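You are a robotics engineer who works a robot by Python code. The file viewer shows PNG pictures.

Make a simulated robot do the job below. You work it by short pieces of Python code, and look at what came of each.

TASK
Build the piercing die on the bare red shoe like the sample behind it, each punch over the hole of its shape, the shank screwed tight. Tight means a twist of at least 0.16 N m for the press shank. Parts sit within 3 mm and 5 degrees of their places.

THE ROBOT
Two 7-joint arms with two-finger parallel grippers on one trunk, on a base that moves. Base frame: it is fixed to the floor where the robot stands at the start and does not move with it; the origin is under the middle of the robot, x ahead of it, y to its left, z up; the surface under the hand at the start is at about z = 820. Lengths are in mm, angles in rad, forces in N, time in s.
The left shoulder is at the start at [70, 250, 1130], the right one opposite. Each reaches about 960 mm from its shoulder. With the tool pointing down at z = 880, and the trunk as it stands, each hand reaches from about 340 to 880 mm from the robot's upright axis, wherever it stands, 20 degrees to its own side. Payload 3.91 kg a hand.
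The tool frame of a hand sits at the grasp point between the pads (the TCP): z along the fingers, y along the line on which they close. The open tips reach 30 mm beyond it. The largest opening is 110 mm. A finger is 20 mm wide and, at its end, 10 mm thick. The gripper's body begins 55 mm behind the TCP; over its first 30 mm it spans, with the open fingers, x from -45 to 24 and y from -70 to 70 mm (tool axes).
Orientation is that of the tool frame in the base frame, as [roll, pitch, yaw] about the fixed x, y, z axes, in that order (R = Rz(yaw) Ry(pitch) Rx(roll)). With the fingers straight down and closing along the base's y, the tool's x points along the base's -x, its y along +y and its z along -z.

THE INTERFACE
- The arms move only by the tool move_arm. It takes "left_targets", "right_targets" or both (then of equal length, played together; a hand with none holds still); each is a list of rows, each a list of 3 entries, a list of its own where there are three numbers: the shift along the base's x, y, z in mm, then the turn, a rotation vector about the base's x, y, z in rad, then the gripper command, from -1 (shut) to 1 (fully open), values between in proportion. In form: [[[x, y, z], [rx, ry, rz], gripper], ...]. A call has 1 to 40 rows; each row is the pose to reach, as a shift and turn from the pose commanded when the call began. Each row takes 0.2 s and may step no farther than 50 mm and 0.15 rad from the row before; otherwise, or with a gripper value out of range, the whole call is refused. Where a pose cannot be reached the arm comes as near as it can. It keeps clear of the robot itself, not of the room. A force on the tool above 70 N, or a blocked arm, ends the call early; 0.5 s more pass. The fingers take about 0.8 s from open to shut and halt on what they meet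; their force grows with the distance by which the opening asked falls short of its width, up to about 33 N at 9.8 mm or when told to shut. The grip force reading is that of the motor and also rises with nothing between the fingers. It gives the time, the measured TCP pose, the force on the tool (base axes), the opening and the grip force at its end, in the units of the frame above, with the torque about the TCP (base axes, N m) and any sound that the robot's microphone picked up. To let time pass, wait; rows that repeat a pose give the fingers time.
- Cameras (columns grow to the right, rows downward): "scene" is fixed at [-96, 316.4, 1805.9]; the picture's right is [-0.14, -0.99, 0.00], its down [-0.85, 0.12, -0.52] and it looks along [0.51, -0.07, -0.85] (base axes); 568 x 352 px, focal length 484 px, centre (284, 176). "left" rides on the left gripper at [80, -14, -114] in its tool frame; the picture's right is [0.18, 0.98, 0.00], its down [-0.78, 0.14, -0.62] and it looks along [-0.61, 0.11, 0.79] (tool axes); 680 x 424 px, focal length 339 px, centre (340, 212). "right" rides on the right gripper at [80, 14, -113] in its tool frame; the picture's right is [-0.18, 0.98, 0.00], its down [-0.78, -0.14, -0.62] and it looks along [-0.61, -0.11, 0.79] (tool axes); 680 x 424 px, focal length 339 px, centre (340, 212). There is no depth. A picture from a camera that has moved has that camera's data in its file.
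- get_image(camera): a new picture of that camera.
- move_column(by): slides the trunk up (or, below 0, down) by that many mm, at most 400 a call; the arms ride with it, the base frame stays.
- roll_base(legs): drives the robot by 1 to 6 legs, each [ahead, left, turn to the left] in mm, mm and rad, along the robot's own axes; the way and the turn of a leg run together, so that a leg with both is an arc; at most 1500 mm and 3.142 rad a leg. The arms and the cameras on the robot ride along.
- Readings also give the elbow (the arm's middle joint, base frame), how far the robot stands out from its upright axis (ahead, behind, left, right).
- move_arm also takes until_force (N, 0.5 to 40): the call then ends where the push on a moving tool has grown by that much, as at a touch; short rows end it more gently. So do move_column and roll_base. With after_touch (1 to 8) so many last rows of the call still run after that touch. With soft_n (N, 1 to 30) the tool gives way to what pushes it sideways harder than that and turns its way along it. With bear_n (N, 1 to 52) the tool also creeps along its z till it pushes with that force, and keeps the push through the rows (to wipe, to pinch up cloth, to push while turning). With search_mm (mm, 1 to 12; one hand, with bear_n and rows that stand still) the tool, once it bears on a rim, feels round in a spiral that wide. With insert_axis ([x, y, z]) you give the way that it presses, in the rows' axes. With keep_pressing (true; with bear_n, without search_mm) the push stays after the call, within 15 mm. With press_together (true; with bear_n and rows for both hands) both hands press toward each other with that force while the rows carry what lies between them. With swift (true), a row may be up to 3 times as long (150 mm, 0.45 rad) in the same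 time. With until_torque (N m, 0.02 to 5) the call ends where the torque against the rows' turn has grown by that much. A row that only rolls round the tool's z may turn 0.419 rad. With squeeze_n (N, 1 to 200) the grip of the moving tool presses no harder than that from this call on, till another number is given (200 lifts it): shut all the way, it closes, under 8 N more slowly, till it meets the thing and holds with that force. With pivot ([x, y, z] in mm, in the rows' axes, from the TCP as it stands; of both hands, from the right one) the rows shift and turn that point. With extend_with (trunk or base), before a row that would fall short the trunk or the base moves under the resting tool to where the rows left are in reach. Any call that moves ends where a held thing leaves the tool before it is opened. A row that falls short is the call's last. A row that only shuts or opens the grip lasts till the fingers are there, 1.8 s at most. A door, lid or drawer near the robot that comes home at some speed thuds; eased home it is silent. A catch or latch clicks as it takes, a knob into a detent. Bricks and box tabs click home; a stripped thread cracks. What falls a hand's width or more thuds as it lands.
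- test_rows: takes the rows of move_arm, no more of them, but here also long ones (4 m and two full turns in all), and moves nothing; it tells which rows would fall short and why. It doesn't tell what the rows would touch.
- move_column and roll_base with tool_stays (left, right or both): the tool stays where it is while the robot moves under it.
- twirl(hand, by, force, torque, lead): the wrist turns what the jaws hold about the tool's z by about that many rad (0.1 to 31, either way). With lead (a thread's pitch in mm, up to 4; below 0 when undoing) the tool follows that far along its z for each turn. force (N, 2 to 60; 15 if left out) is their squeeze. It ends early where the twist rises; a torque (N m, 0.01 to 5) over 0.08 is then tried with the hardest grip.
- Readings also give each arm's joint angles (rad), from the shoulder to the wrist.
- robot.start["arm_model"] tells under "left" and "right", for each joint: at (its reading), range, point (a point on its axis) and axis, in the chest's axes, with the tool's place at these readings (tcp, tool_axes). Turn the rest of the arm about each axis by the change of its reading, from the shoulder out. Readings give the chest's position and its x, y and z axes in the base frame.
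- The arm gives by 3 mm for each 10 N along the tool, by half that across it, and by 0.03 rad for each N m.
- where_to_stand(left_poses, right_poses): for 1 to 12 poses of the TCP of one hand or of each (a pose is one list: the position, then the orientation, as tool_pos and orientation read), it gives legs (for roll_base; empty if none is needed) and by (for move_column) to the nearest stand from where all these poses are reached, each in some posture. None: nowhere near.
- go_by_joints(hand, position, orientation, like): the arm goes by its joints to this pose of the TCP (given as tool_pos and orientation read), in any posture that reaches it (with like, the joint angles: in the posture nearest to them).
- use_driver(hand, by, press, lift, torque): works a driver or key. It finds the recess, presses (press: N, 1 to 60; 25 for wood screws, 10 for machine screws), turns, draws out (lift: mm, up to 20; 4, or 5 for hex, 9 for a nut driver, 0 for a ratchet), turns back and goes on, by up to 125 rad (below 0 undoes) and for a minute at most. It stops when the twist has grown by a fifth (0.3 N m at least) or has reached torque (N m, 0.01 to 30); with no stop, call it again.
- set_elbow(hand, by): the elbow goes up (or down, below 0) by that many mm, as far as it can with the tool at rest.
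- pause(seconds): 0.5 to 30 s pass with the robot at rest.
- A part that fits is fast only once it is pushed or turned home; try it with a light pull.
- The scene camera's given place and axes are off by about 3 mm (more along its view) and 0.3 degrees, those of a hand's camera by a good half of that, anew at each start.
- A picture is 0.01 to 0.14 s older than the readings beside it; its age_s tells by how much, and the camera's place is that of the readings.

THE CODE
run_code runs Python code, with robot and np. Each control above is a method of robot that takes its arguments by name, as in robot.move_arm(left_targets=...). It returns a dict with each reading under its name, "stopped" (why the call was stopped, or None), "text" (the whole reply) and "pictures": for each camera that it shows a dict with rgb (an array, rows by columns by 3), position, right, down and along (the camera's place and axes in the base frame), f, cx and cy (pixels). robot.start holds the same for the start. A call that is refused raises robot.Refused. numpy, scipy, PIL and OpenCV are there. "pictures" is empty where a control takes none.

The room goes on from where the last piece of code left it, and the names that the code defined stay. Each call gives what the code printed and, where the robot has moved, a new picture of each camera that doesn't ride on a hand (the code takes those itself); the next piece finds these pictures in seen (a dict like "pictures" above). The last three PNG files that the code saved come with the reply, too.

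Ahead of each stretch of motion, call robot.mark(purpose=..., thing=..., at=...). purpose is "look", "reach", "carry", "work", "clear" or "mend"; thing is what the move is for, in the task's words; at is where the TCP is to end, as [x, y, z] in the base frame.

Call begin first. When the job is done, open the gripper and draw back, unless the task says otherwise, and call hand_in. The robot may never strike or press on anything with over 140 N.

Request:
begin()

```text
The code runs in /workdir/runs/start0.
t: 0.0
left_tool_pos: [398.2, 576.1, 1081.2]
left_orientation: [-3.141, -0.002, -3.141]
left_wrist_force: [-0.4, -0.9, -1.1]
left_torque: [-0.02, -0.01, -0.01]
left_grip_width: 110.0
left_finger_force: 0.1
left_joint angles: [-0.592, 1.491, 1.042, 1.902, 1.656, -2.016, 0.29]
left_elbow: [68.6, 653.2, 1111.9]
right_tool_pos: [501.6, 10.1, 1156.0]
right_orientation: [-3.141, -0.003, 3.141]
right_wrist_force: [0.1, 0.3, 0.1]
right_torque: [-0.03, 0.0, -0.02]
right_grip_width: 110.0
right_finger_force: 0.1
right_joint angles: [1.93, 0.297, -1.431, 1.679, -1.197, 1.765, -1.698]
right_elbow: [431.9, -348.4, 1270.1]
trunk travel left (down, up): [-565.0, 375.0]
robot x, y, heading: [3.1, 3.7, -0.001]
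stands out: [546.0, 290.0, 718.0, 412.0]
chest position: [3.6, 1.8, 1129.5]
chest axes: [[1.0, 0.0, -0.0031], [0.0, 1.0, -0.0019], [0.0031, 0.0019, 1.0]]
at 0 s; pictures: scene
```

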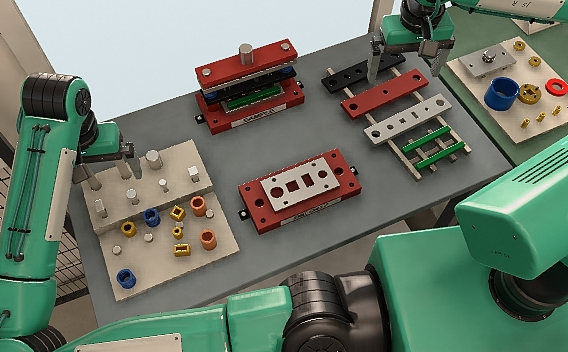

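```python
from PIL import Image
import numpy as np, cv2
print(robot.start.keys())
for k,v in robot.start.items():
    if k not in ('pictures',): print(k, v)
def save(p,name,scale=2,crop=None):
    im=Image.fromarray(p['rgb'])
    if crop: im=im.crop(crop)
    im=im.resize((int(im.width*scale),int(im.height*scale)),Image.LANCZOS)
    im.save(name)
P={}
for c in ['scene','left','right']:
    r=robot.get_image(camera=c)
    p=r['pictures'][c]
    P[c]=p
    print(c,{k:v for k,v in p.items() if k!='rgb'})
save(P['scene'],'s.png',3)
save(P['left'],'l.png',2)
save(P['right'],'r.png',2)
```

```text
dict_keys(['stopped', 'text', 't', 'left_tool_pos', 'left_orientation', 'left_wrist_force', 'left_torque', 'left_grip_width', 'left_finger_force', 'left_joint angles', 'left_elbow', 'right_tool_pos', 'right_orientation', 'right_wrist_force', 'right_torque', 'right_grip_width', 'right_finger_force', 'right_joint angles', 'right_elbow', 'trunk travel left (down, up)', 'robot x, y, heading', 'stands out', 'chest position', 'chest axes', 'pictures', 'arm_model'])
stopped None
text t: 0.0
left_tool_pos: [398.2, 576.1, 1081.2]
left_orientation: [-3.141, -0.002, -3.141]
left_wrist_force: [-0.4, -0.9, -1.1]
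left_torque: [-0.02, -0.01, -0.01]
left_grip_width: 110.0
left_finger_force: 0.1
left_joint angles: [-0.592, 1.491, 1.042, 1.902, 1.656, -2.016, 0.29]
left_elbow: [68.6, 653.2, 1111.9]
right_tool_pos: [501.6, 10.1, 1156.0]
right_orientation: [-3.141, -0.003, 3.141]
right_wrist_force: [0.1, 0.3, 0.1]
right_torque: [-0.03, 0.0, -0.02]
right_grip_width: 110.0
right_finger_force: 0.1
right_joint angles: [1.93, 0.297, -1.431, 1.679, -1.197, 1.765, -1.698]
right_elbow: [431.9, -348.4, 1270.1]
trunk travel left (down, up): [-565.0, 375.0]
robot x, y, heading: [3.1, 3.7, -0.001]
stands out: [546.0, 290.0, 718.0, 412.0]
chest position: [3.6, 1.8, 1129.5]
chest axes: [[1.0, 0.0, -0.0031], [0.0, 1.0, -0.0019], [0.0031, 0.0019, 1.0]]
t 0.0
left_tool_pos [398.2, 576.1, 1081.2]
left_orientation [-3.141, -0.002, -3.141]
left_wrist_force [-0.4, -0.9, -1.1]
left_torque [-0.02, -0.01, -0.01]
left_grip_width 110.0
left_finger_force 0.1
left_joint angles [-0.592, 1.491, 1.042, 1.902, 1.656, -2.016, 0.29]
left_elbow [68.6, 653.2, 1111.9]
right_tool_pos [501.6, 10.1, 1156.0]
right_orientation [-3.141, -0.003, 3.141]
right_wrist_force [0.1, 0.3, 0.1]
right_torque [-0.03, 0.0, -0.02]
right_grip_width 110.0
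right_finger_force 0.1
right_joint angles [1.93, 0.297, -1.431, 1.679, -1.197, 1.765, -1.698]
right_elbow [431.9, -348.4, 1270.1]
trunk travel left (down, up) [-565.0, 375.0]
robot x, y, heading [3.1, 3.7, -0.001]
stands out [546.0, 290.0, 718.0, 412.0]
chest position [3.6, 1.8, 1129.5]
chest axes [[1.0, 0.0, -0.0031], [0.0, 1.0, -0.0019], [0.0031, 0.0019, 1.0]]
arm_model {'left': {'at': [-0.59097, 1.49016, 1.04283, 1.90171, 1.65579, -2.0162, 0.2892], 'range': [[-1.15192, 2.96706], [-0.40143, 2.56563], [-2.56563, 2.56563], [0.03491, 2.51327], [-2.86234, 2.86234], [-2.00713, 2.00713], [-3.00197, 3.00197]], 'point': [[66.5, 172.3, 0.9], [66.5, 247.9, 1.0], [61.2, 367.5, -6.8], [66.6, 648.0, -16.3], [173.7, 636.7, 36.8], [390.7, 571.6, 146.1], [391.0, 571.7, 91.1]], 'axis': [[0.0, -1.0, -0.0019], [0.8321, 0.001, -0.5546], [0.0447, -0.9969, 0.0652], [0.4403, -0.0389, -0.897], [-0.8626, 0.2588, -0.4347], [-0.2856, -0.9584, -0.0039], [-0.0052, -0.0025, 1.0]], 'slides': [False, False, False, False, False, False, False], 'tcp': [391.7, 572.0, -43.9], 'tool_axes': [[-1.0, 0.0003, -0.0052], [0.0003, 1.0, 0.0025], [0.0052, 0.0025, -1.0]]}, 'right': {'at': [1.93016, 0.29688, -1.43152, 1.67866, -1.19782, 1.76523, -1.69855], 'range': [[-1.15192, 2.96706], [-0.40143, 2.56563], [-2.56563, 2.56563], [0.03491, 2.51327], [-2.86234, 2.86234], [-2.00713, 2.00713], [-3.00197, 3.00197]], 'point': [[66.5, -176.5, 0.2], [66.5, -252.1, 0.1], [173.8, -287.3, 40.7], [428.7, -350.4, 140.1], [461.6, -239.1, 170.6], [492.8, 5.6, 220.0], [493.1, 5.8, 165.0]], 'axis': [[0.0, -1.0, -0.0019], [0.3545, 0.0018, -0.9351], [0.8942, -0.2931, 0.3384], [-0.389, -0.1344, 0.9114], [0.1241, 0.9726, 0.1964], [-0.9918, 0.1275, -0.0048], [0.0052, 0.0026, -1.0]], 'slides': [False, False, False, False, False, False, False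], 'tcp': [493.8, 6.1, 30.0], 'tool_axes': [[-1.0, 0.0, -0.0052], [0.0, 1.0, 0.0026], [0.0052, 0.0026, -1.0]]}}
scene {'position': array([ -96. ,  316.4, 1805.9]), 'right': array([-0.1425, -0.9898,  0.    ]), 'down': array([-0.8454,  0.1217, -0.5201]), 'along': array([ 0.5148, -0.0741, -0.8541]), 'f': 483.6, 'cx': 284.0, 'cy': 176.0, 'age_s': 0.051}
left {'position': array([ 319.3,  562.8, 1194.4]), 'right': array([-0.1781,  0.984 , -0.0014]), 'down': array([0.7756, 0.1413, 0.6152]), 'along': array([ 0.6055,  0.1084, -0.7884]), 'f': 339.2, 'cx': 340.0, 'cy': 212.0, 'age_s': 0.038}
right {'position': array([ 421.1,   26.4, 1269.8]), 'right': array([ 0.178,  0.984, -0.002]), 'down': array([ 0.7762, -0.1392,  0.6149]), 'along': array([ 0.6048, -0.111 , -0.7886]), 'f': 339.2, 'cx': 340.0, 'cy': 212.0, 'age_s': 0.04}
at 0 s; pictures: s.png, l.png, r.png
```

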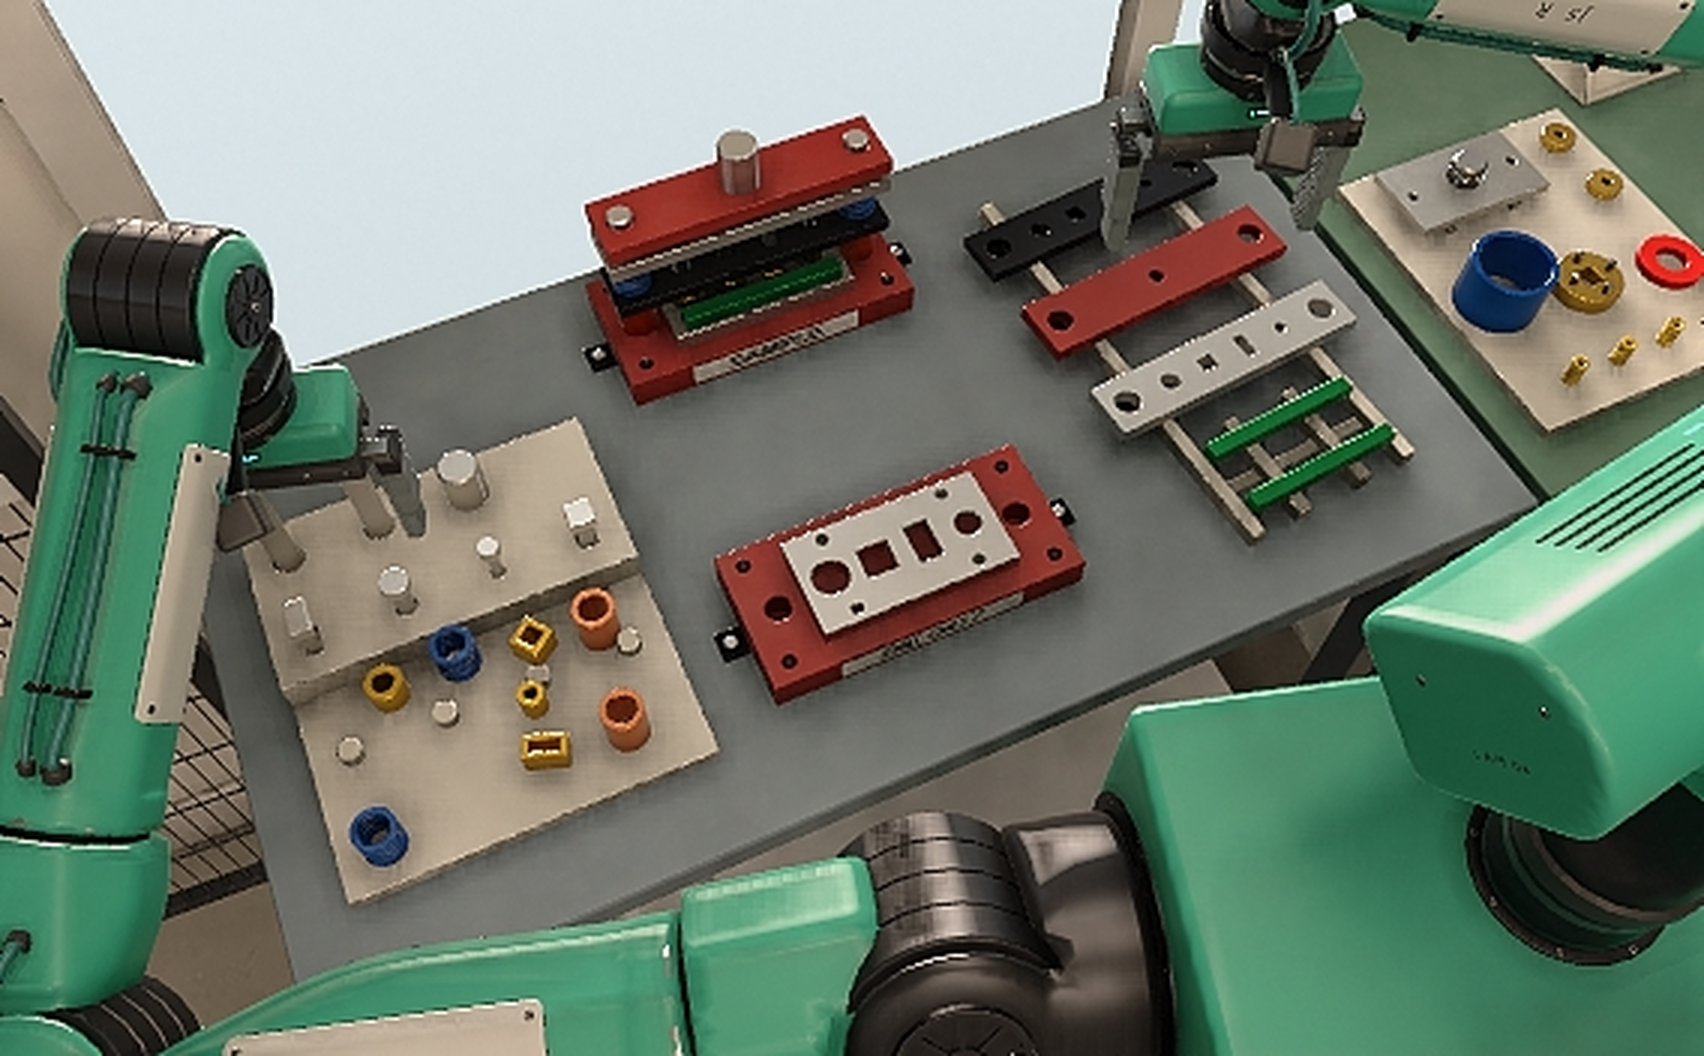

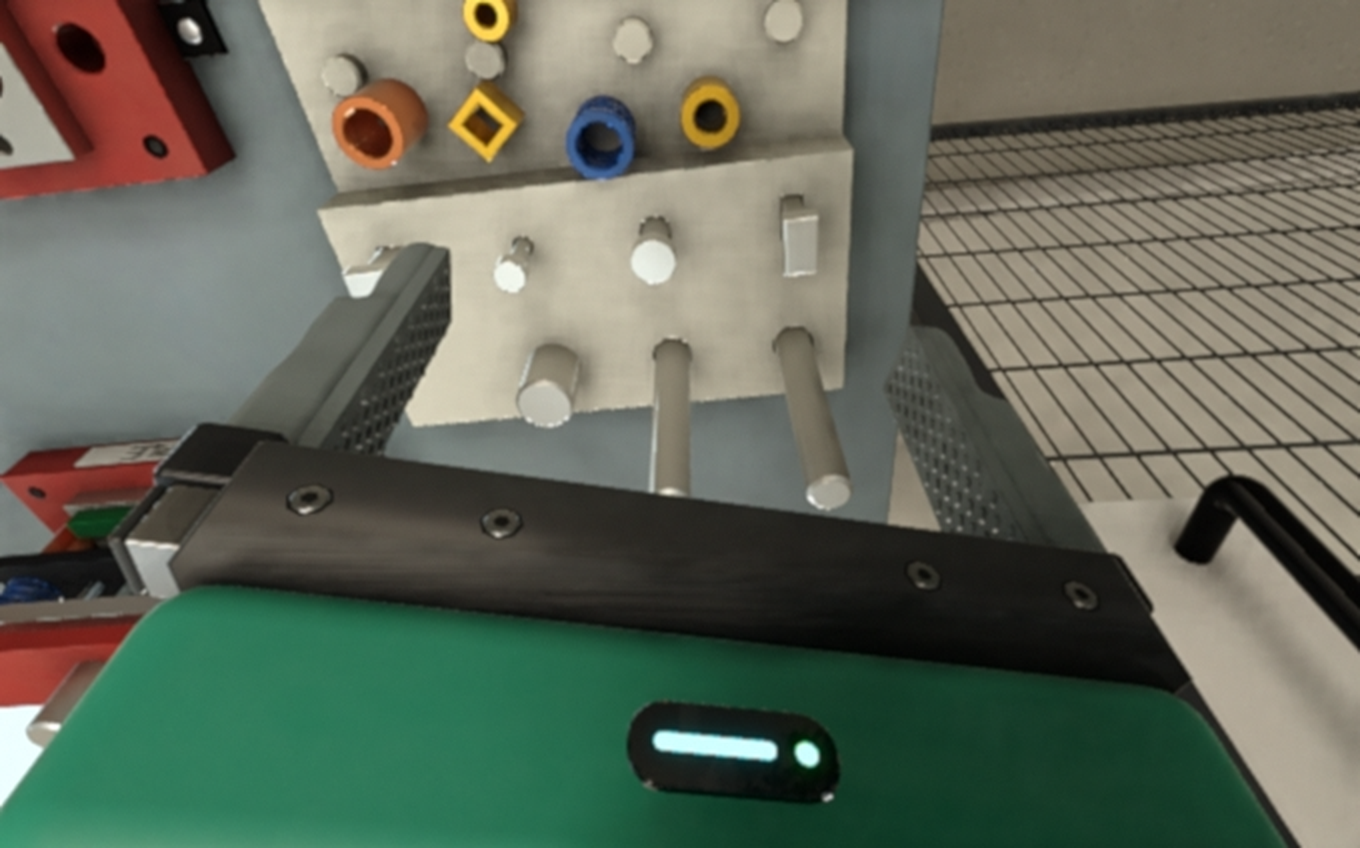

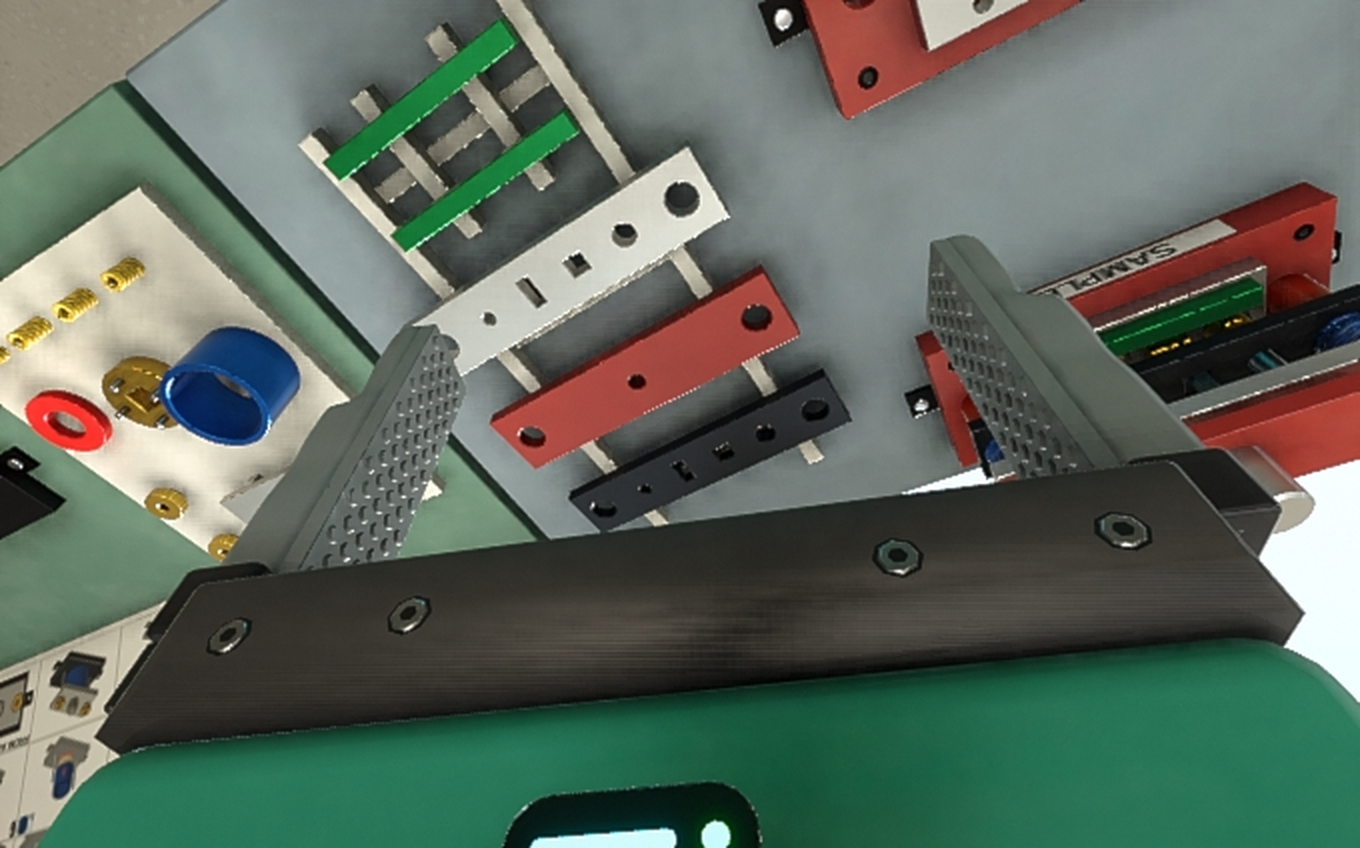

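```python
save(P['scene'],'a.png',10,(185,30,315,145))
save(P['scene'],'b.png',10,(230,140,370,245))
save(P['scene'],'c.png',7,(70,130,250,310))
```

```text
at 0 s; pictures: a.png, b.png, c.png
```

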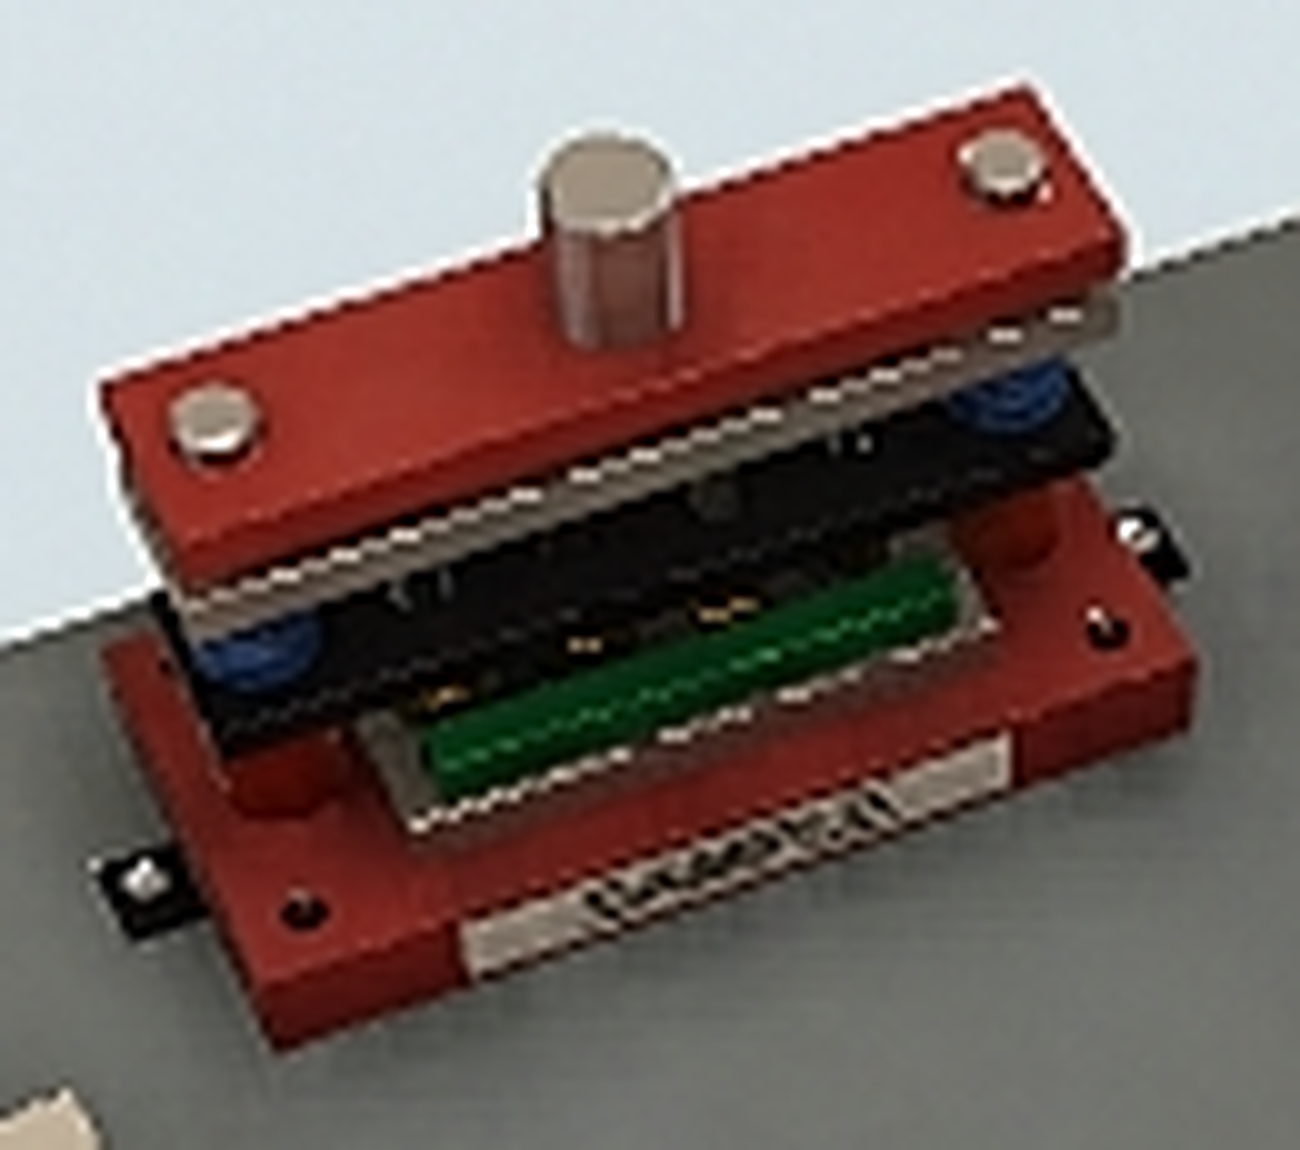

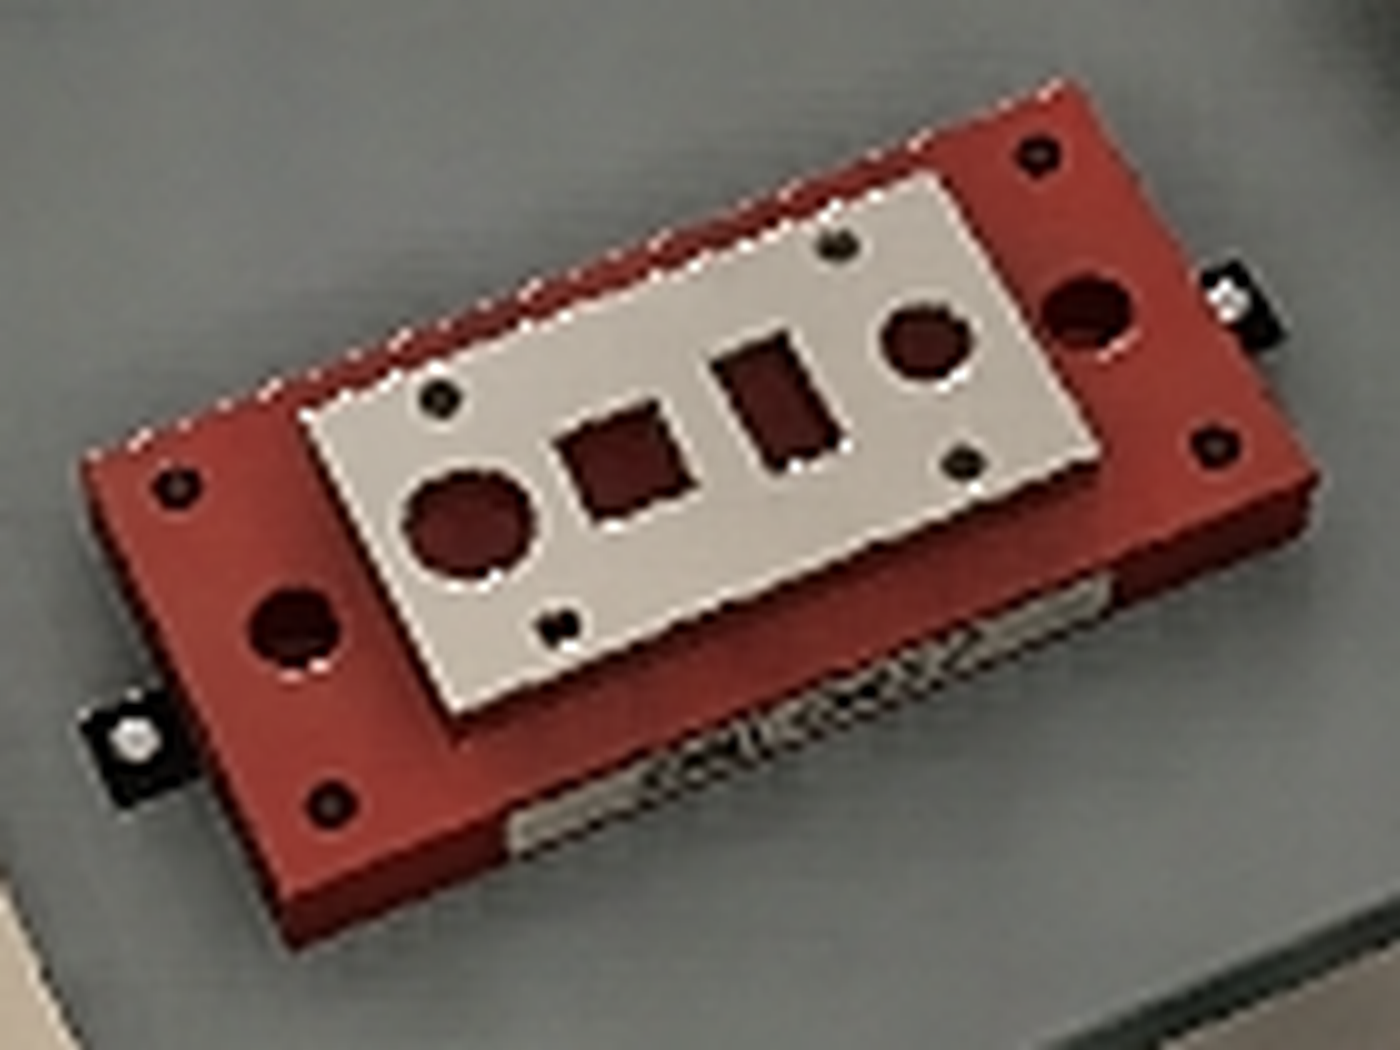

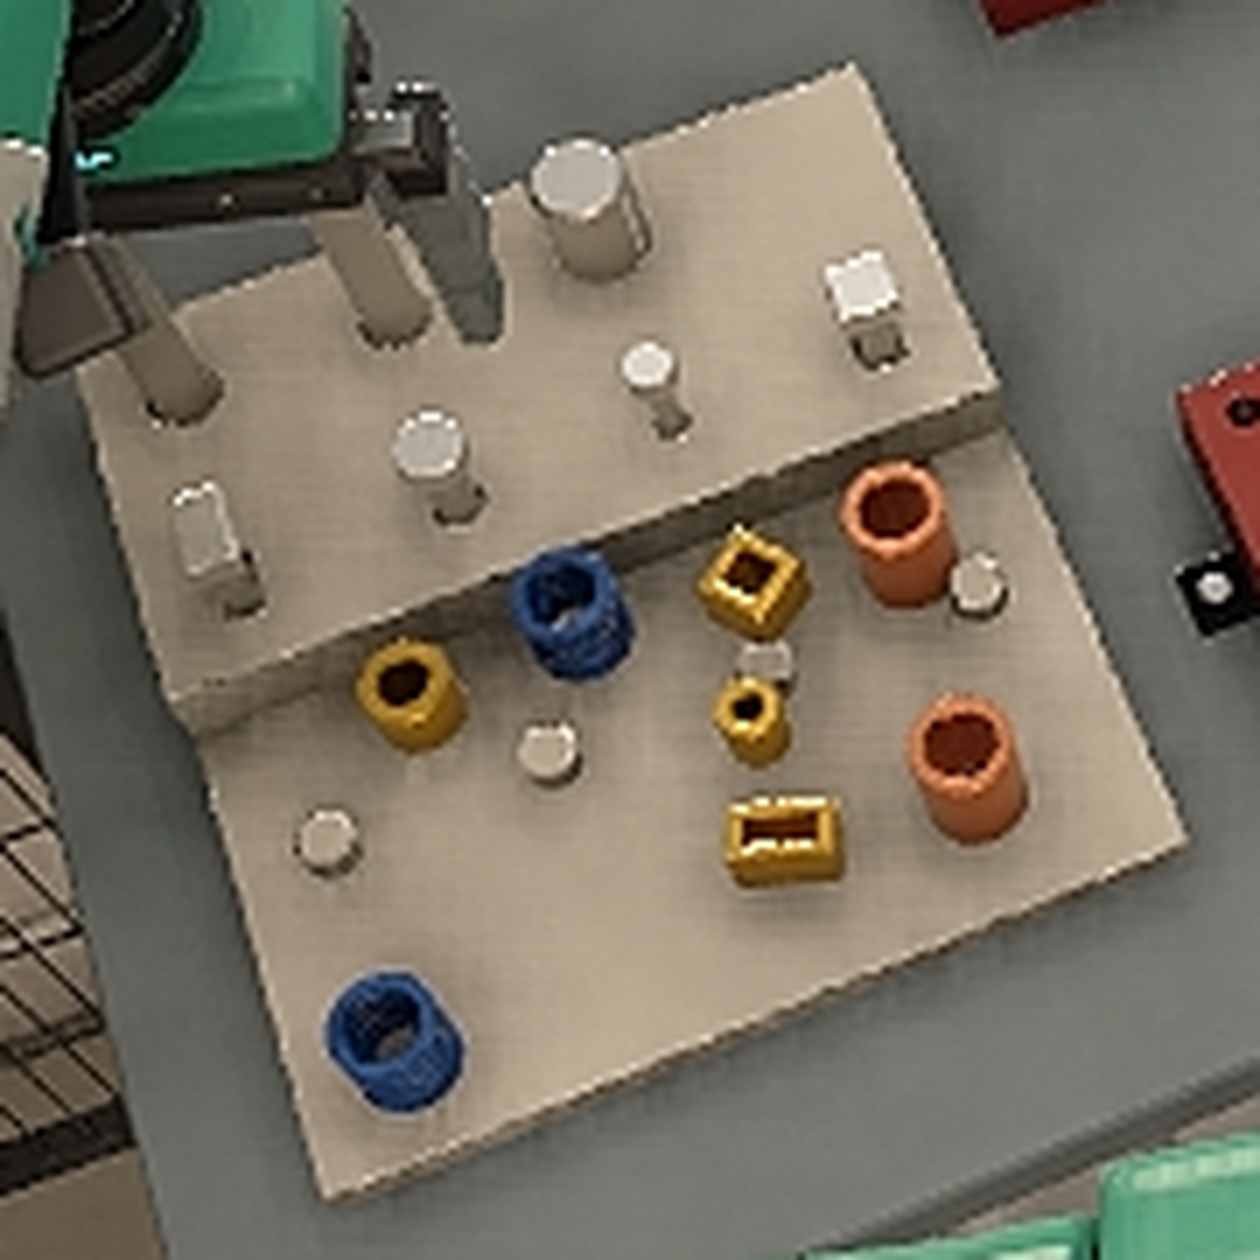

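```python
save(P['scene'],'a.png',8,(315,45,480,190))
save(P['right'],'b.png',5,(440,80,680,290))
save(P['right'],'c.png',5,(140,0,440,275))
```

```text
at 0 s; pictures: a.png, b.png, c.png
```

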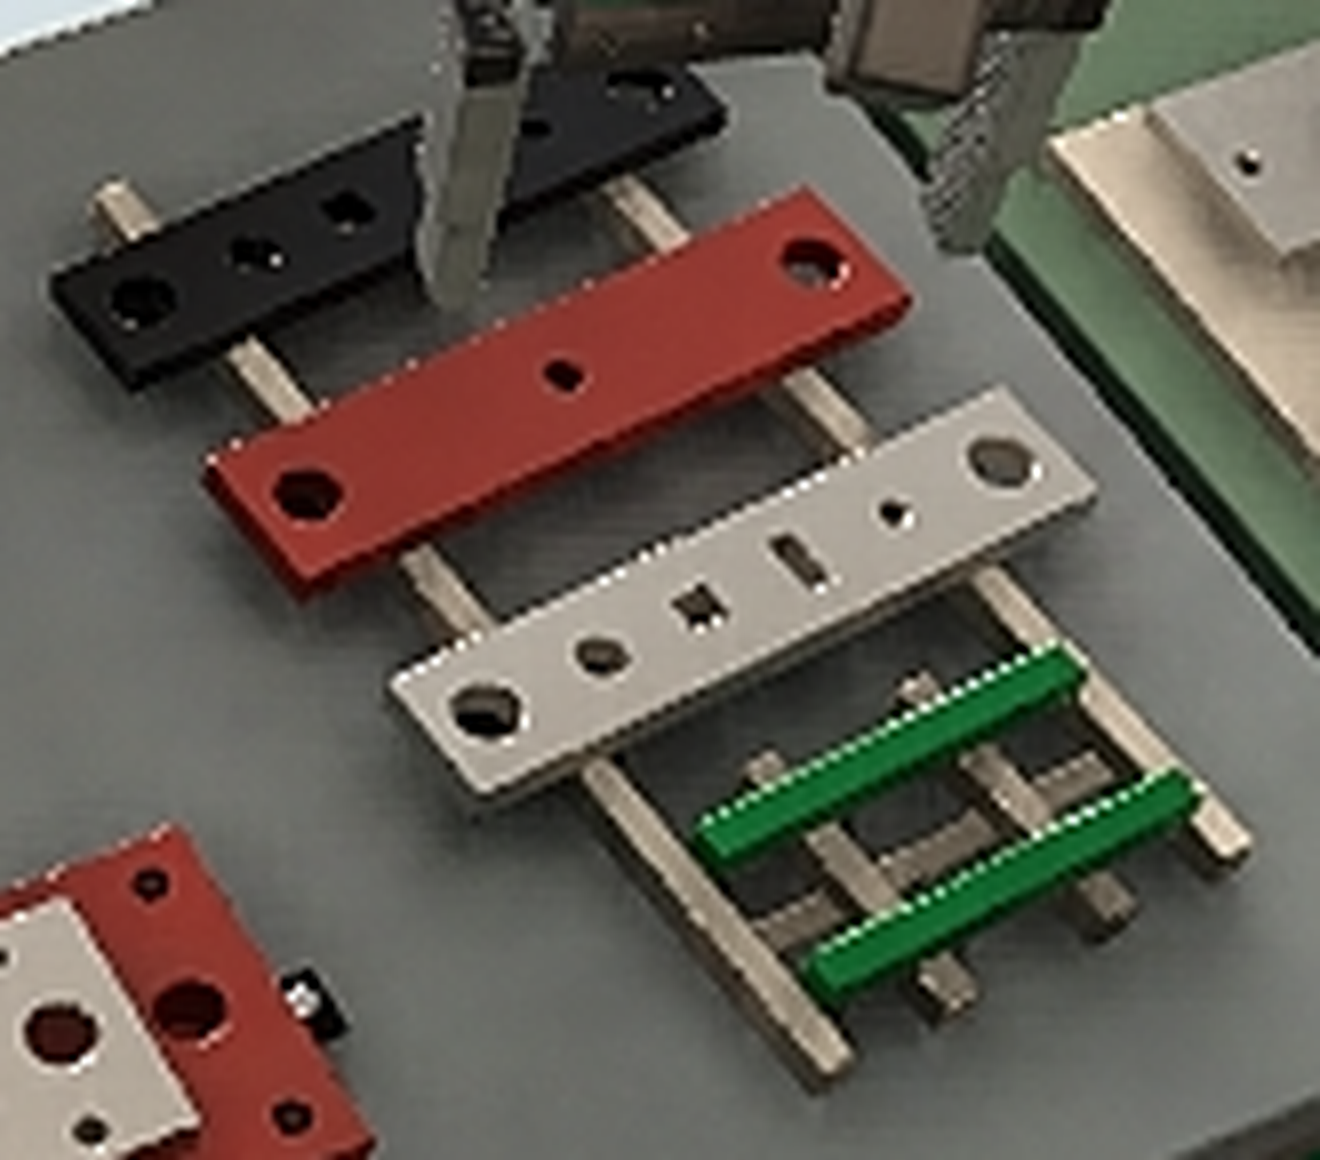

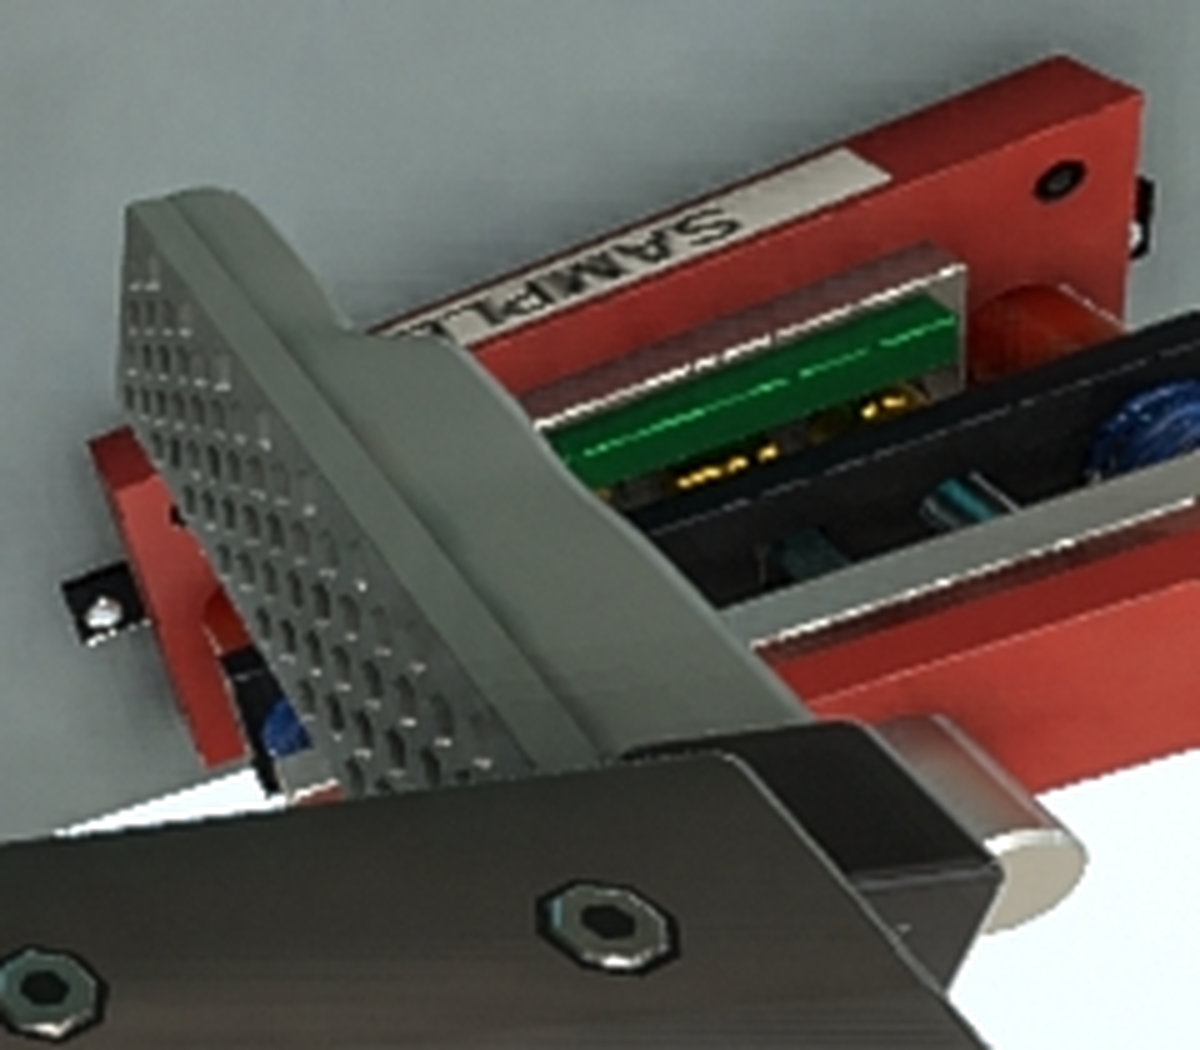

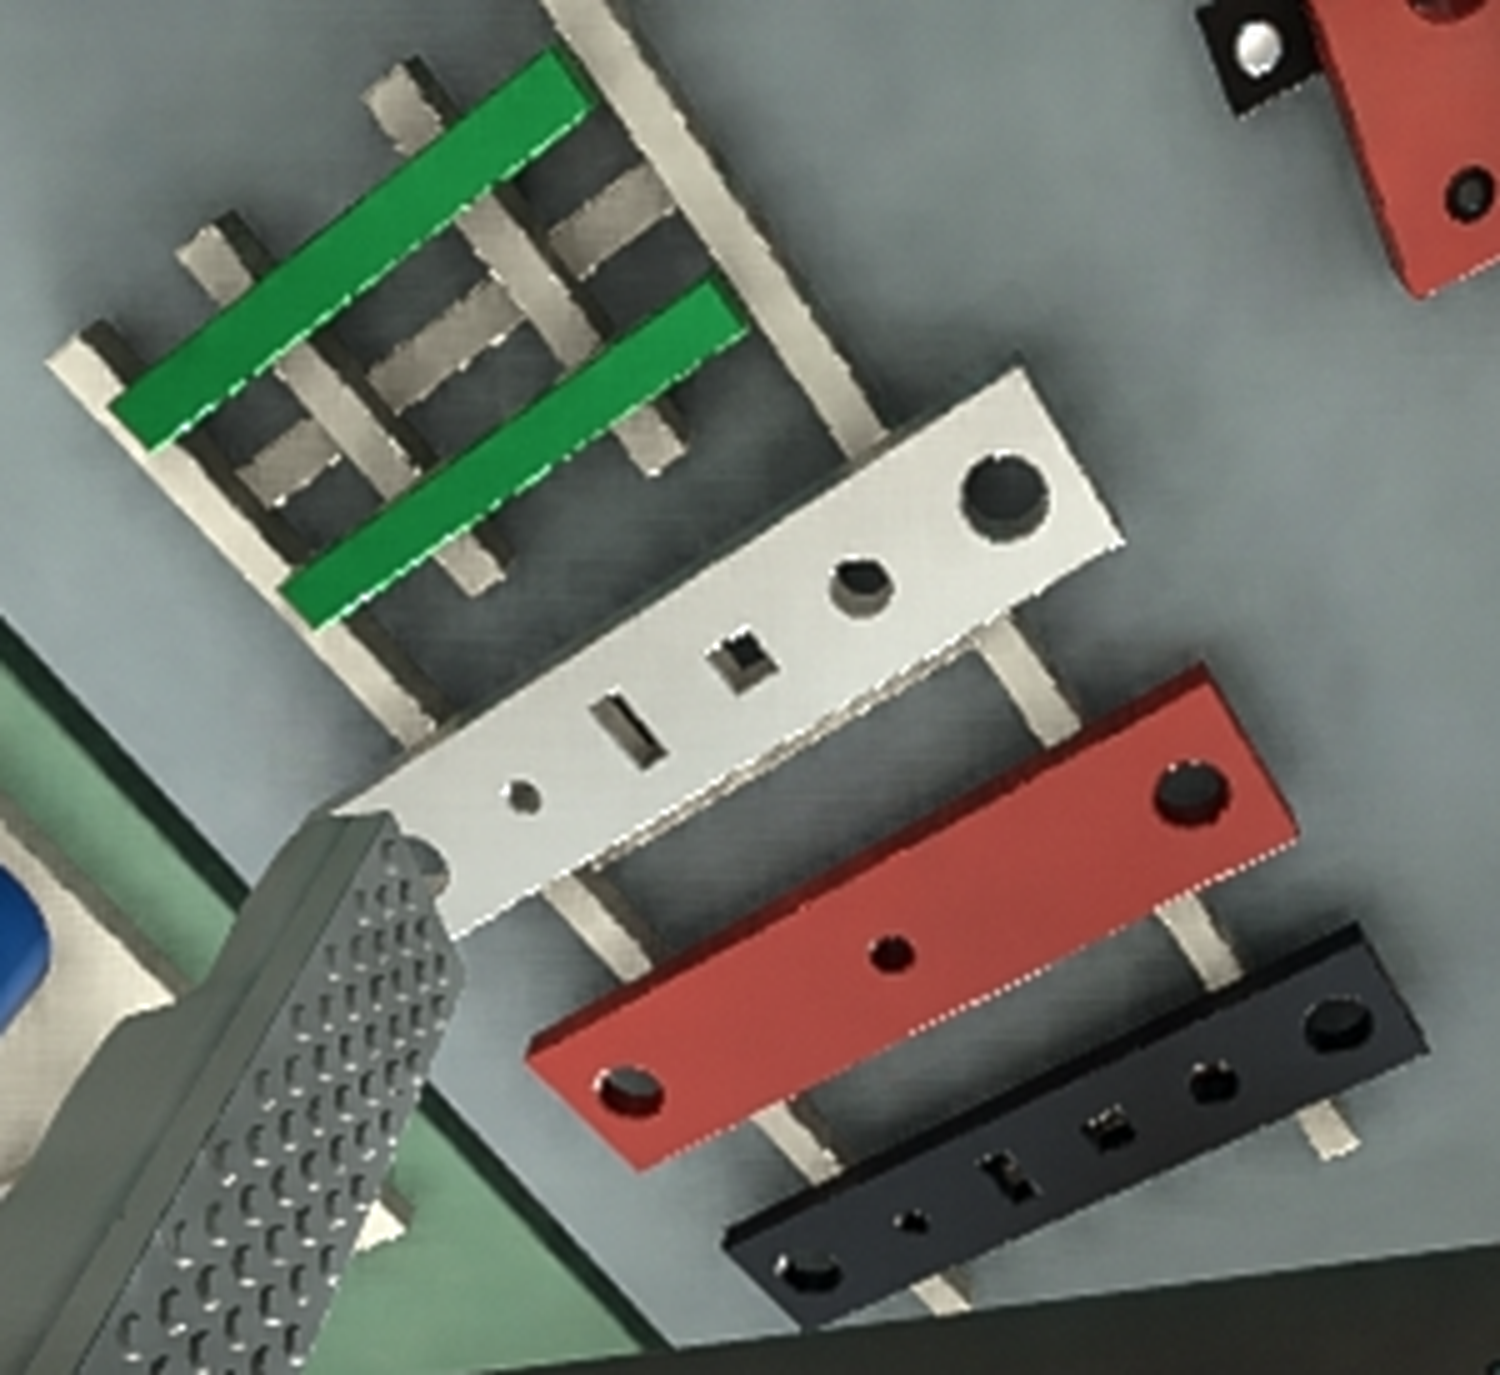

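```python
from scipy.spatial.transform import Rotation as Rot
def ray(p,u,v):
    d=p['along']+p['right']*(u-p['cx'])/p['f']+p['down']*(v-p['cy'])/p['f']
    return np.array(p['position'],float), d/np.linalg.norm(d)
def onz(p,u,v,z):
    o,d=ray(p,u,v); return o+d*(z-o[2])/d[2]
def proj(p,X):
    X=np.asarray(X,float)-p['position']
    zc=X@p['along']
    return np.stack([p['cx']+p['f']*(X@p['right'])/zc, p['cy']+p['f']*(X@p['down'])/zc],-1)
def tri(obs):
    A=np.zeros((3,3));b=np.zeros(3)
    for p,u,v in obs:
        o,d=ray(p,u,v); M=np.eye(3)-np.outer(d,d); A+=M; b+=M@o
    X=np.linalg.solve(A,b)
    return X,[np.round(proj(p,X)-[u,v],1) for p,u,v in obs]
np.set_printoptions(precision=2,suppress=True,linewidth=160)
S=P['scene'];L=P['left'];R=P['right']
def sa(x,y): return (S,315+x/8,45+y/8)
def rc(x,y): return (R,140+x/5,y/5)
def sb(x,y): return (S,230+x/10,140+y/10)
def sc(x,y): return (S,70+x/7,130+y/7)
def l2(x,y): return (L,x/2,y/2)
def r2(x,y): return (R,x/2,y/2)
for n,o in dict(
 whiteL=[sa(487,711),rc(1005,497)], white1=[sa(602,655),rc(862,587)],white2=[sa(700,606),rc(742,660)],white3=[sa(800,560),rc(630,730)],white4=[sa(895,513),rc(523,797)],
 redL=[sa(307,494),rc(1192,793)],redC=[sa(564,375),rc(891,954)],redR=[sa(814,262),rc(629,1091)],
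 blackL=[sa(143,301),rc(1338,1024)],black1=[sa(256,254),rc(1214,1082)],
 shoeBoltFR=[sb(1038,155),rc(1470,195)], shoeCornerFR=[sb(1072,78),rc(1420,298)],
 clampR=[sb(1228,298),rc(1258,47)],
 shoeBoltFL=[sb(177,487),l2(155,146)],pillarholeL=[sb(295,628),l2(79,47)],clampL=[sb(135,738),l2(190,28)],
 shankTop=[sc(578,180),l2(546,402)],pSmall=[sc(650,366),l2(511,276)],pBig=[sc(430,446),l2(653,261)],pRect=[sc(205,527),l2(800,254)],
 bBig=[sc(404,684),l2(710,117)],spring=[sc(563,598),l2(601,145)],bSq=[sc(748,574),l2(484,124)],sleeve=[sc(894,510),l2(366,132)],bSmall=[sc(748,708),l2(486,15)],
 peg1=[sc(326,838),l2(783,21)],peg2=[sc(547,750),l2(633,41)],peg4=[sc(978,584),l2(342,76)],
 blockFR=[sc(852,64),l2(414,426)],blockNR=[sc(998,385),l2(318,210)],blockNL=[sc(172,700),l2(852,149)],
 ).items():
    print(n,*tri(o))
```

```text
whiteL [563.34  -1.19 858.66] [array([-0.9, -0.5]), array([-1.8, -1.1])]
white1 [580.29 -41.41 856.68] [array([-1.1, -0.5]), array([-2.1, -1. ])]
white2 [595.59 -77.25 854.23] [array([-1. , -0.3]), array([-1.9, -0.6])]
white3 [ 612.68 -114.98  848.4 ] [array([-1.2, -0.2]), array([-2.2, -0.3])]
white4 [ 631.69 -153.99  840.8 ] [array([-1. ,  0.1]), array([-1.8,  0.1])]
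redL [648.55  35.51 865.53] [array([-0.5, -0.7]), array([-1. , -1.2])]
redC [686.31 -56.28 863.66] [array([-0.7, -0.7]), array([-1.3, -1.2])]
redR [ 732.95 -154.18  849.71] [array([-1.2, -0.4]), array([-2. , -0.6])]
blackL [732.69  70.24 866.89] [array([-0.2, -0.5]), array([-0.3, -0.9])]
black1 [742.48  31.79 873.06] [array([-0.2, -0.7]), array([-0.4, -1.2])]
shoeBoltFR [515.65 111.51 859.24] [array([-0.7, -0.6]), array([-1.4, -1.3])]
shoeCornerFR [534.44  99.72 861.74] [array([-0.7, -0.6]), array([-1.3, -1.3])]
clampR [482.78  70.44 837.66] [array([-0.7, -0.4]), array([-1.4, -1. ])]
shoeBoltFL [464.47 320.17 839.66] [array([-0., -0.]), array([ 0. , -0.1])]
pillarholeL [424.13 297.62 838.96] [array([-0. ,  0.1]), array([-0.1,  0.2])]
clampL [412.57 336.86 816.78] [array([-0.1,  0.3]), array([-0.3,  0.6])]
shankTop [559.2  527.55 879.75] [array([0. , 0.1]), array([-0. ,  0.1])]
pSmall [484.23 505.34 879.08] [array([-0. ,  0.2]), array([-0.2,  0.5])]
pBig [463.43 574.08 880.25] [array([-0.2,  0.5]), array([-0.8,  0.9])]
pRect [449.68 645.98 872.06] [array([-0.6,  0.3]), array([-1.4,  0.3])]
bBig [400.96 590.9  843.74] [array([-0.4,  0.3]), array([-1. ,  0.5])]
spring [422.69 540.79 846.26] [array([-0.2,  0.3]), array([-0.6,  0.6])]
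bSq [424.3  483.2  843.09] [array([-0.2,  0.4]), array([-0.7,  0.9])]
sleeve [431.74 433.42 860.8 ] [array([-0. ,  0.1]), array([-0.1,  0.2])]
bSmall [376.95 484.3  844.44] [array([-0.2,  0.3]), array([-0.6,  0.7])]
peg1 [356.33 615.97 835.19] [array([-0.5,  0.2]), array([-1.1,  0.2])]
peg2 [377.39 549.36 832.25] [array([-0.4,  0.4]), array([-1. ,  0.6])]
peg4 [417.99 412.04 829.21] [array([-0.1,  0.3]), array([-0.3,  0.6])]
blockFR [617.83 440.61 847.66] [array([-0. , -0.1]), array([-0. , -0.3])]
blockNR [481.37 399.08 846.29] [array([-0. ,  0.2]), array([-0.1,  0.3])]
blockNL [399.85 659.06 855.72] [array([-0.9,  0.2]), array([-1.9, -0. ])]
at 0 s; pictures: none, as the robot has not moved
```

```python
from PIL import ImageDraw
def ortho(p,c,z,w,h,s=5,ang=0.0,name=None,grid=10,lab=True):
    # top view: picture up = +x rotated by ang, picture left = +y rotated by ang
    ex=np.array([np.cos(ang),np.sin(ang),0]);ey=np.array([-np.sin(ang),np.cos(ang),0])
    W,H=int(w*s),int(h*s)
    uu,vv=np.meshgrid(np.arange(W)+.5,np.arange(H)+.5)
    X=np.array([c[0],c[1],z])+((H/2-vv)/s)[...,None]*ex+((W/2-uu)/s)[...,None]*ey
    q=proj(p,X).astype(np.float32)-0.5
    im=cv2.remap(p['rgb'],q[...,0],q[...,1],cv2.INTER_CUBIC)
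    im=Image.fromarray(im)
    if grid:
        d=ImageDraw.Draw(im,'RGBA')
        ox,oy=(c[0],c[1]) if ang==0 else (0,0)
        for a in np.arange(np.ceil((ox-h/2)/grid)*grid,ox+h/2,grid):
            v=H/2-(a-ox)*s; d.line([(0,v),(W,v)],fill=(0,255,255,60)); d.text((2,v-10),'%d'%a,fill=(255,255,0,255))
        for a in np.arange(np.ceil((oy-w/2)/grid)*grid,oy+w/2,grid):
            u=W/2-(a-oy)*s; d.line([(u,0),(u,H)],fill=(0,255,255,60)); d.text((u+2,2),'%d'%a,fill=(255,255,0,255))
    if name: im.save(name)
    return im
for n,(x,y) in dict(hl=(295,628),hr=(1087,313),bFL=(177,487),bFR=(1038,155),bNL=(331,805),bNR=(1215,446)).items():
    print(n,onz(S,*sb(x,y)[1:],840))
ortho(S,(560,230),840,1000,600,1.6,name='a.png',grid=50)
```

```text
hl [423.83 297.57 840.  ]
hr [480.66 103.39 840.  ]
bFL [464.22 320.18 840.  ]
bFR [526.18 106.07 840.  ]
bNL [378.58 294.85 840.  ]
bNR [440.88  81.35 840.  ]
at 0 s; pictures: a.png
```

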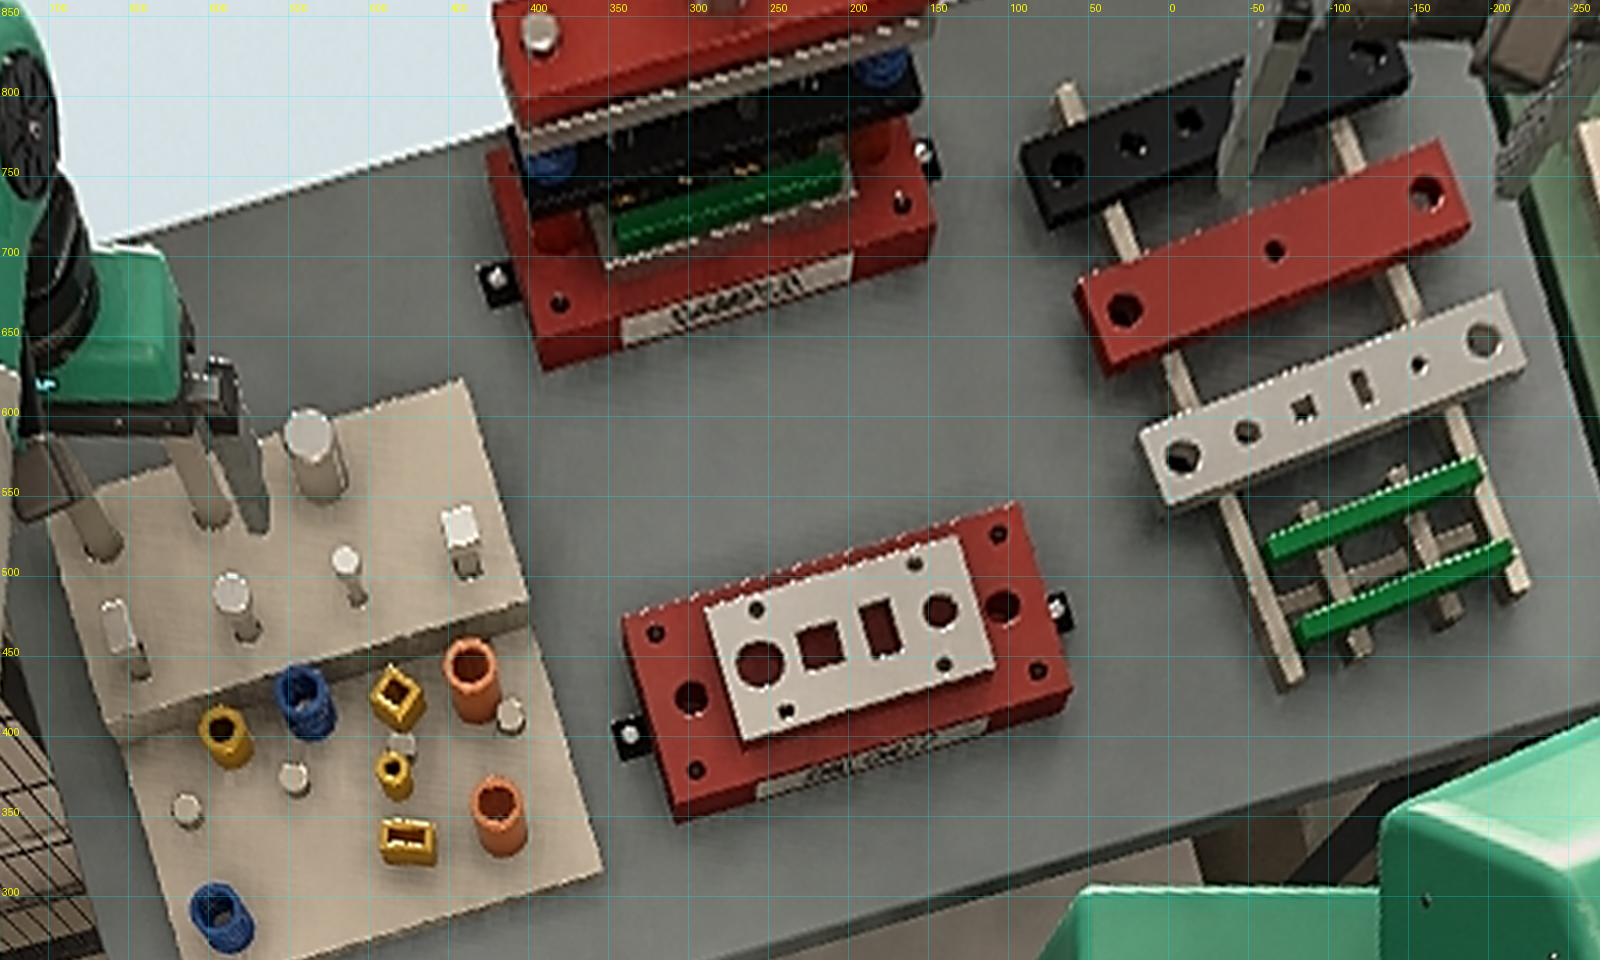

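```python
def height(p,base,u,v):
    o,d=ray(p,u,v); t=np.dot(base[:2]-o[:2],d[:2])/np.dot(d[:2],d[:2]); return o+t*d
b=onz(L,794/2,343/2,848);print(b,height(L,b,828/2,492/2))
b=onz(L,672/2,350/2,848);print(b,height(L,b,670/2,503/2))
for n,(x,y) in dict(bRect=(783,828),spring2=(385,1020),sleeve2=(962,743),pSq=(862,285)).items():
    print(n,[onz(S,*sc(x,y)[1:],z) for z in (844,860,880)])
save(L,'a.png',4,(120,0,440,270))
```

```text
[513.36 666.02 848.  ] [514.04 664.72 974.68]
[531.07 595.75 848.  ] [530.99 596.25 977.16]
bRect [array([336.03, 474.49, 844.  ]), array([328.85, 471.86, 860.  ]), array([319.86, 468.57, 880.  ])]
spring2 [array([291.56, 592.98, 844.  ]), array([285.12, 588.38, 860.  ]), array([277.06, 582.63, 880.  ])]
sleeve2 [array([356.51, 418.74, 844.  ]), array([348.98, 417.04, 860.  ]), array([339.57, 414.91, 880.  ])]
pSq [array([528.49, 441.71, 844.  ]), array([518.1 , 439.63, 860.  ]), array([505.12, 437.02, 880.  ])]
at 0 s; pictures: a.png
```

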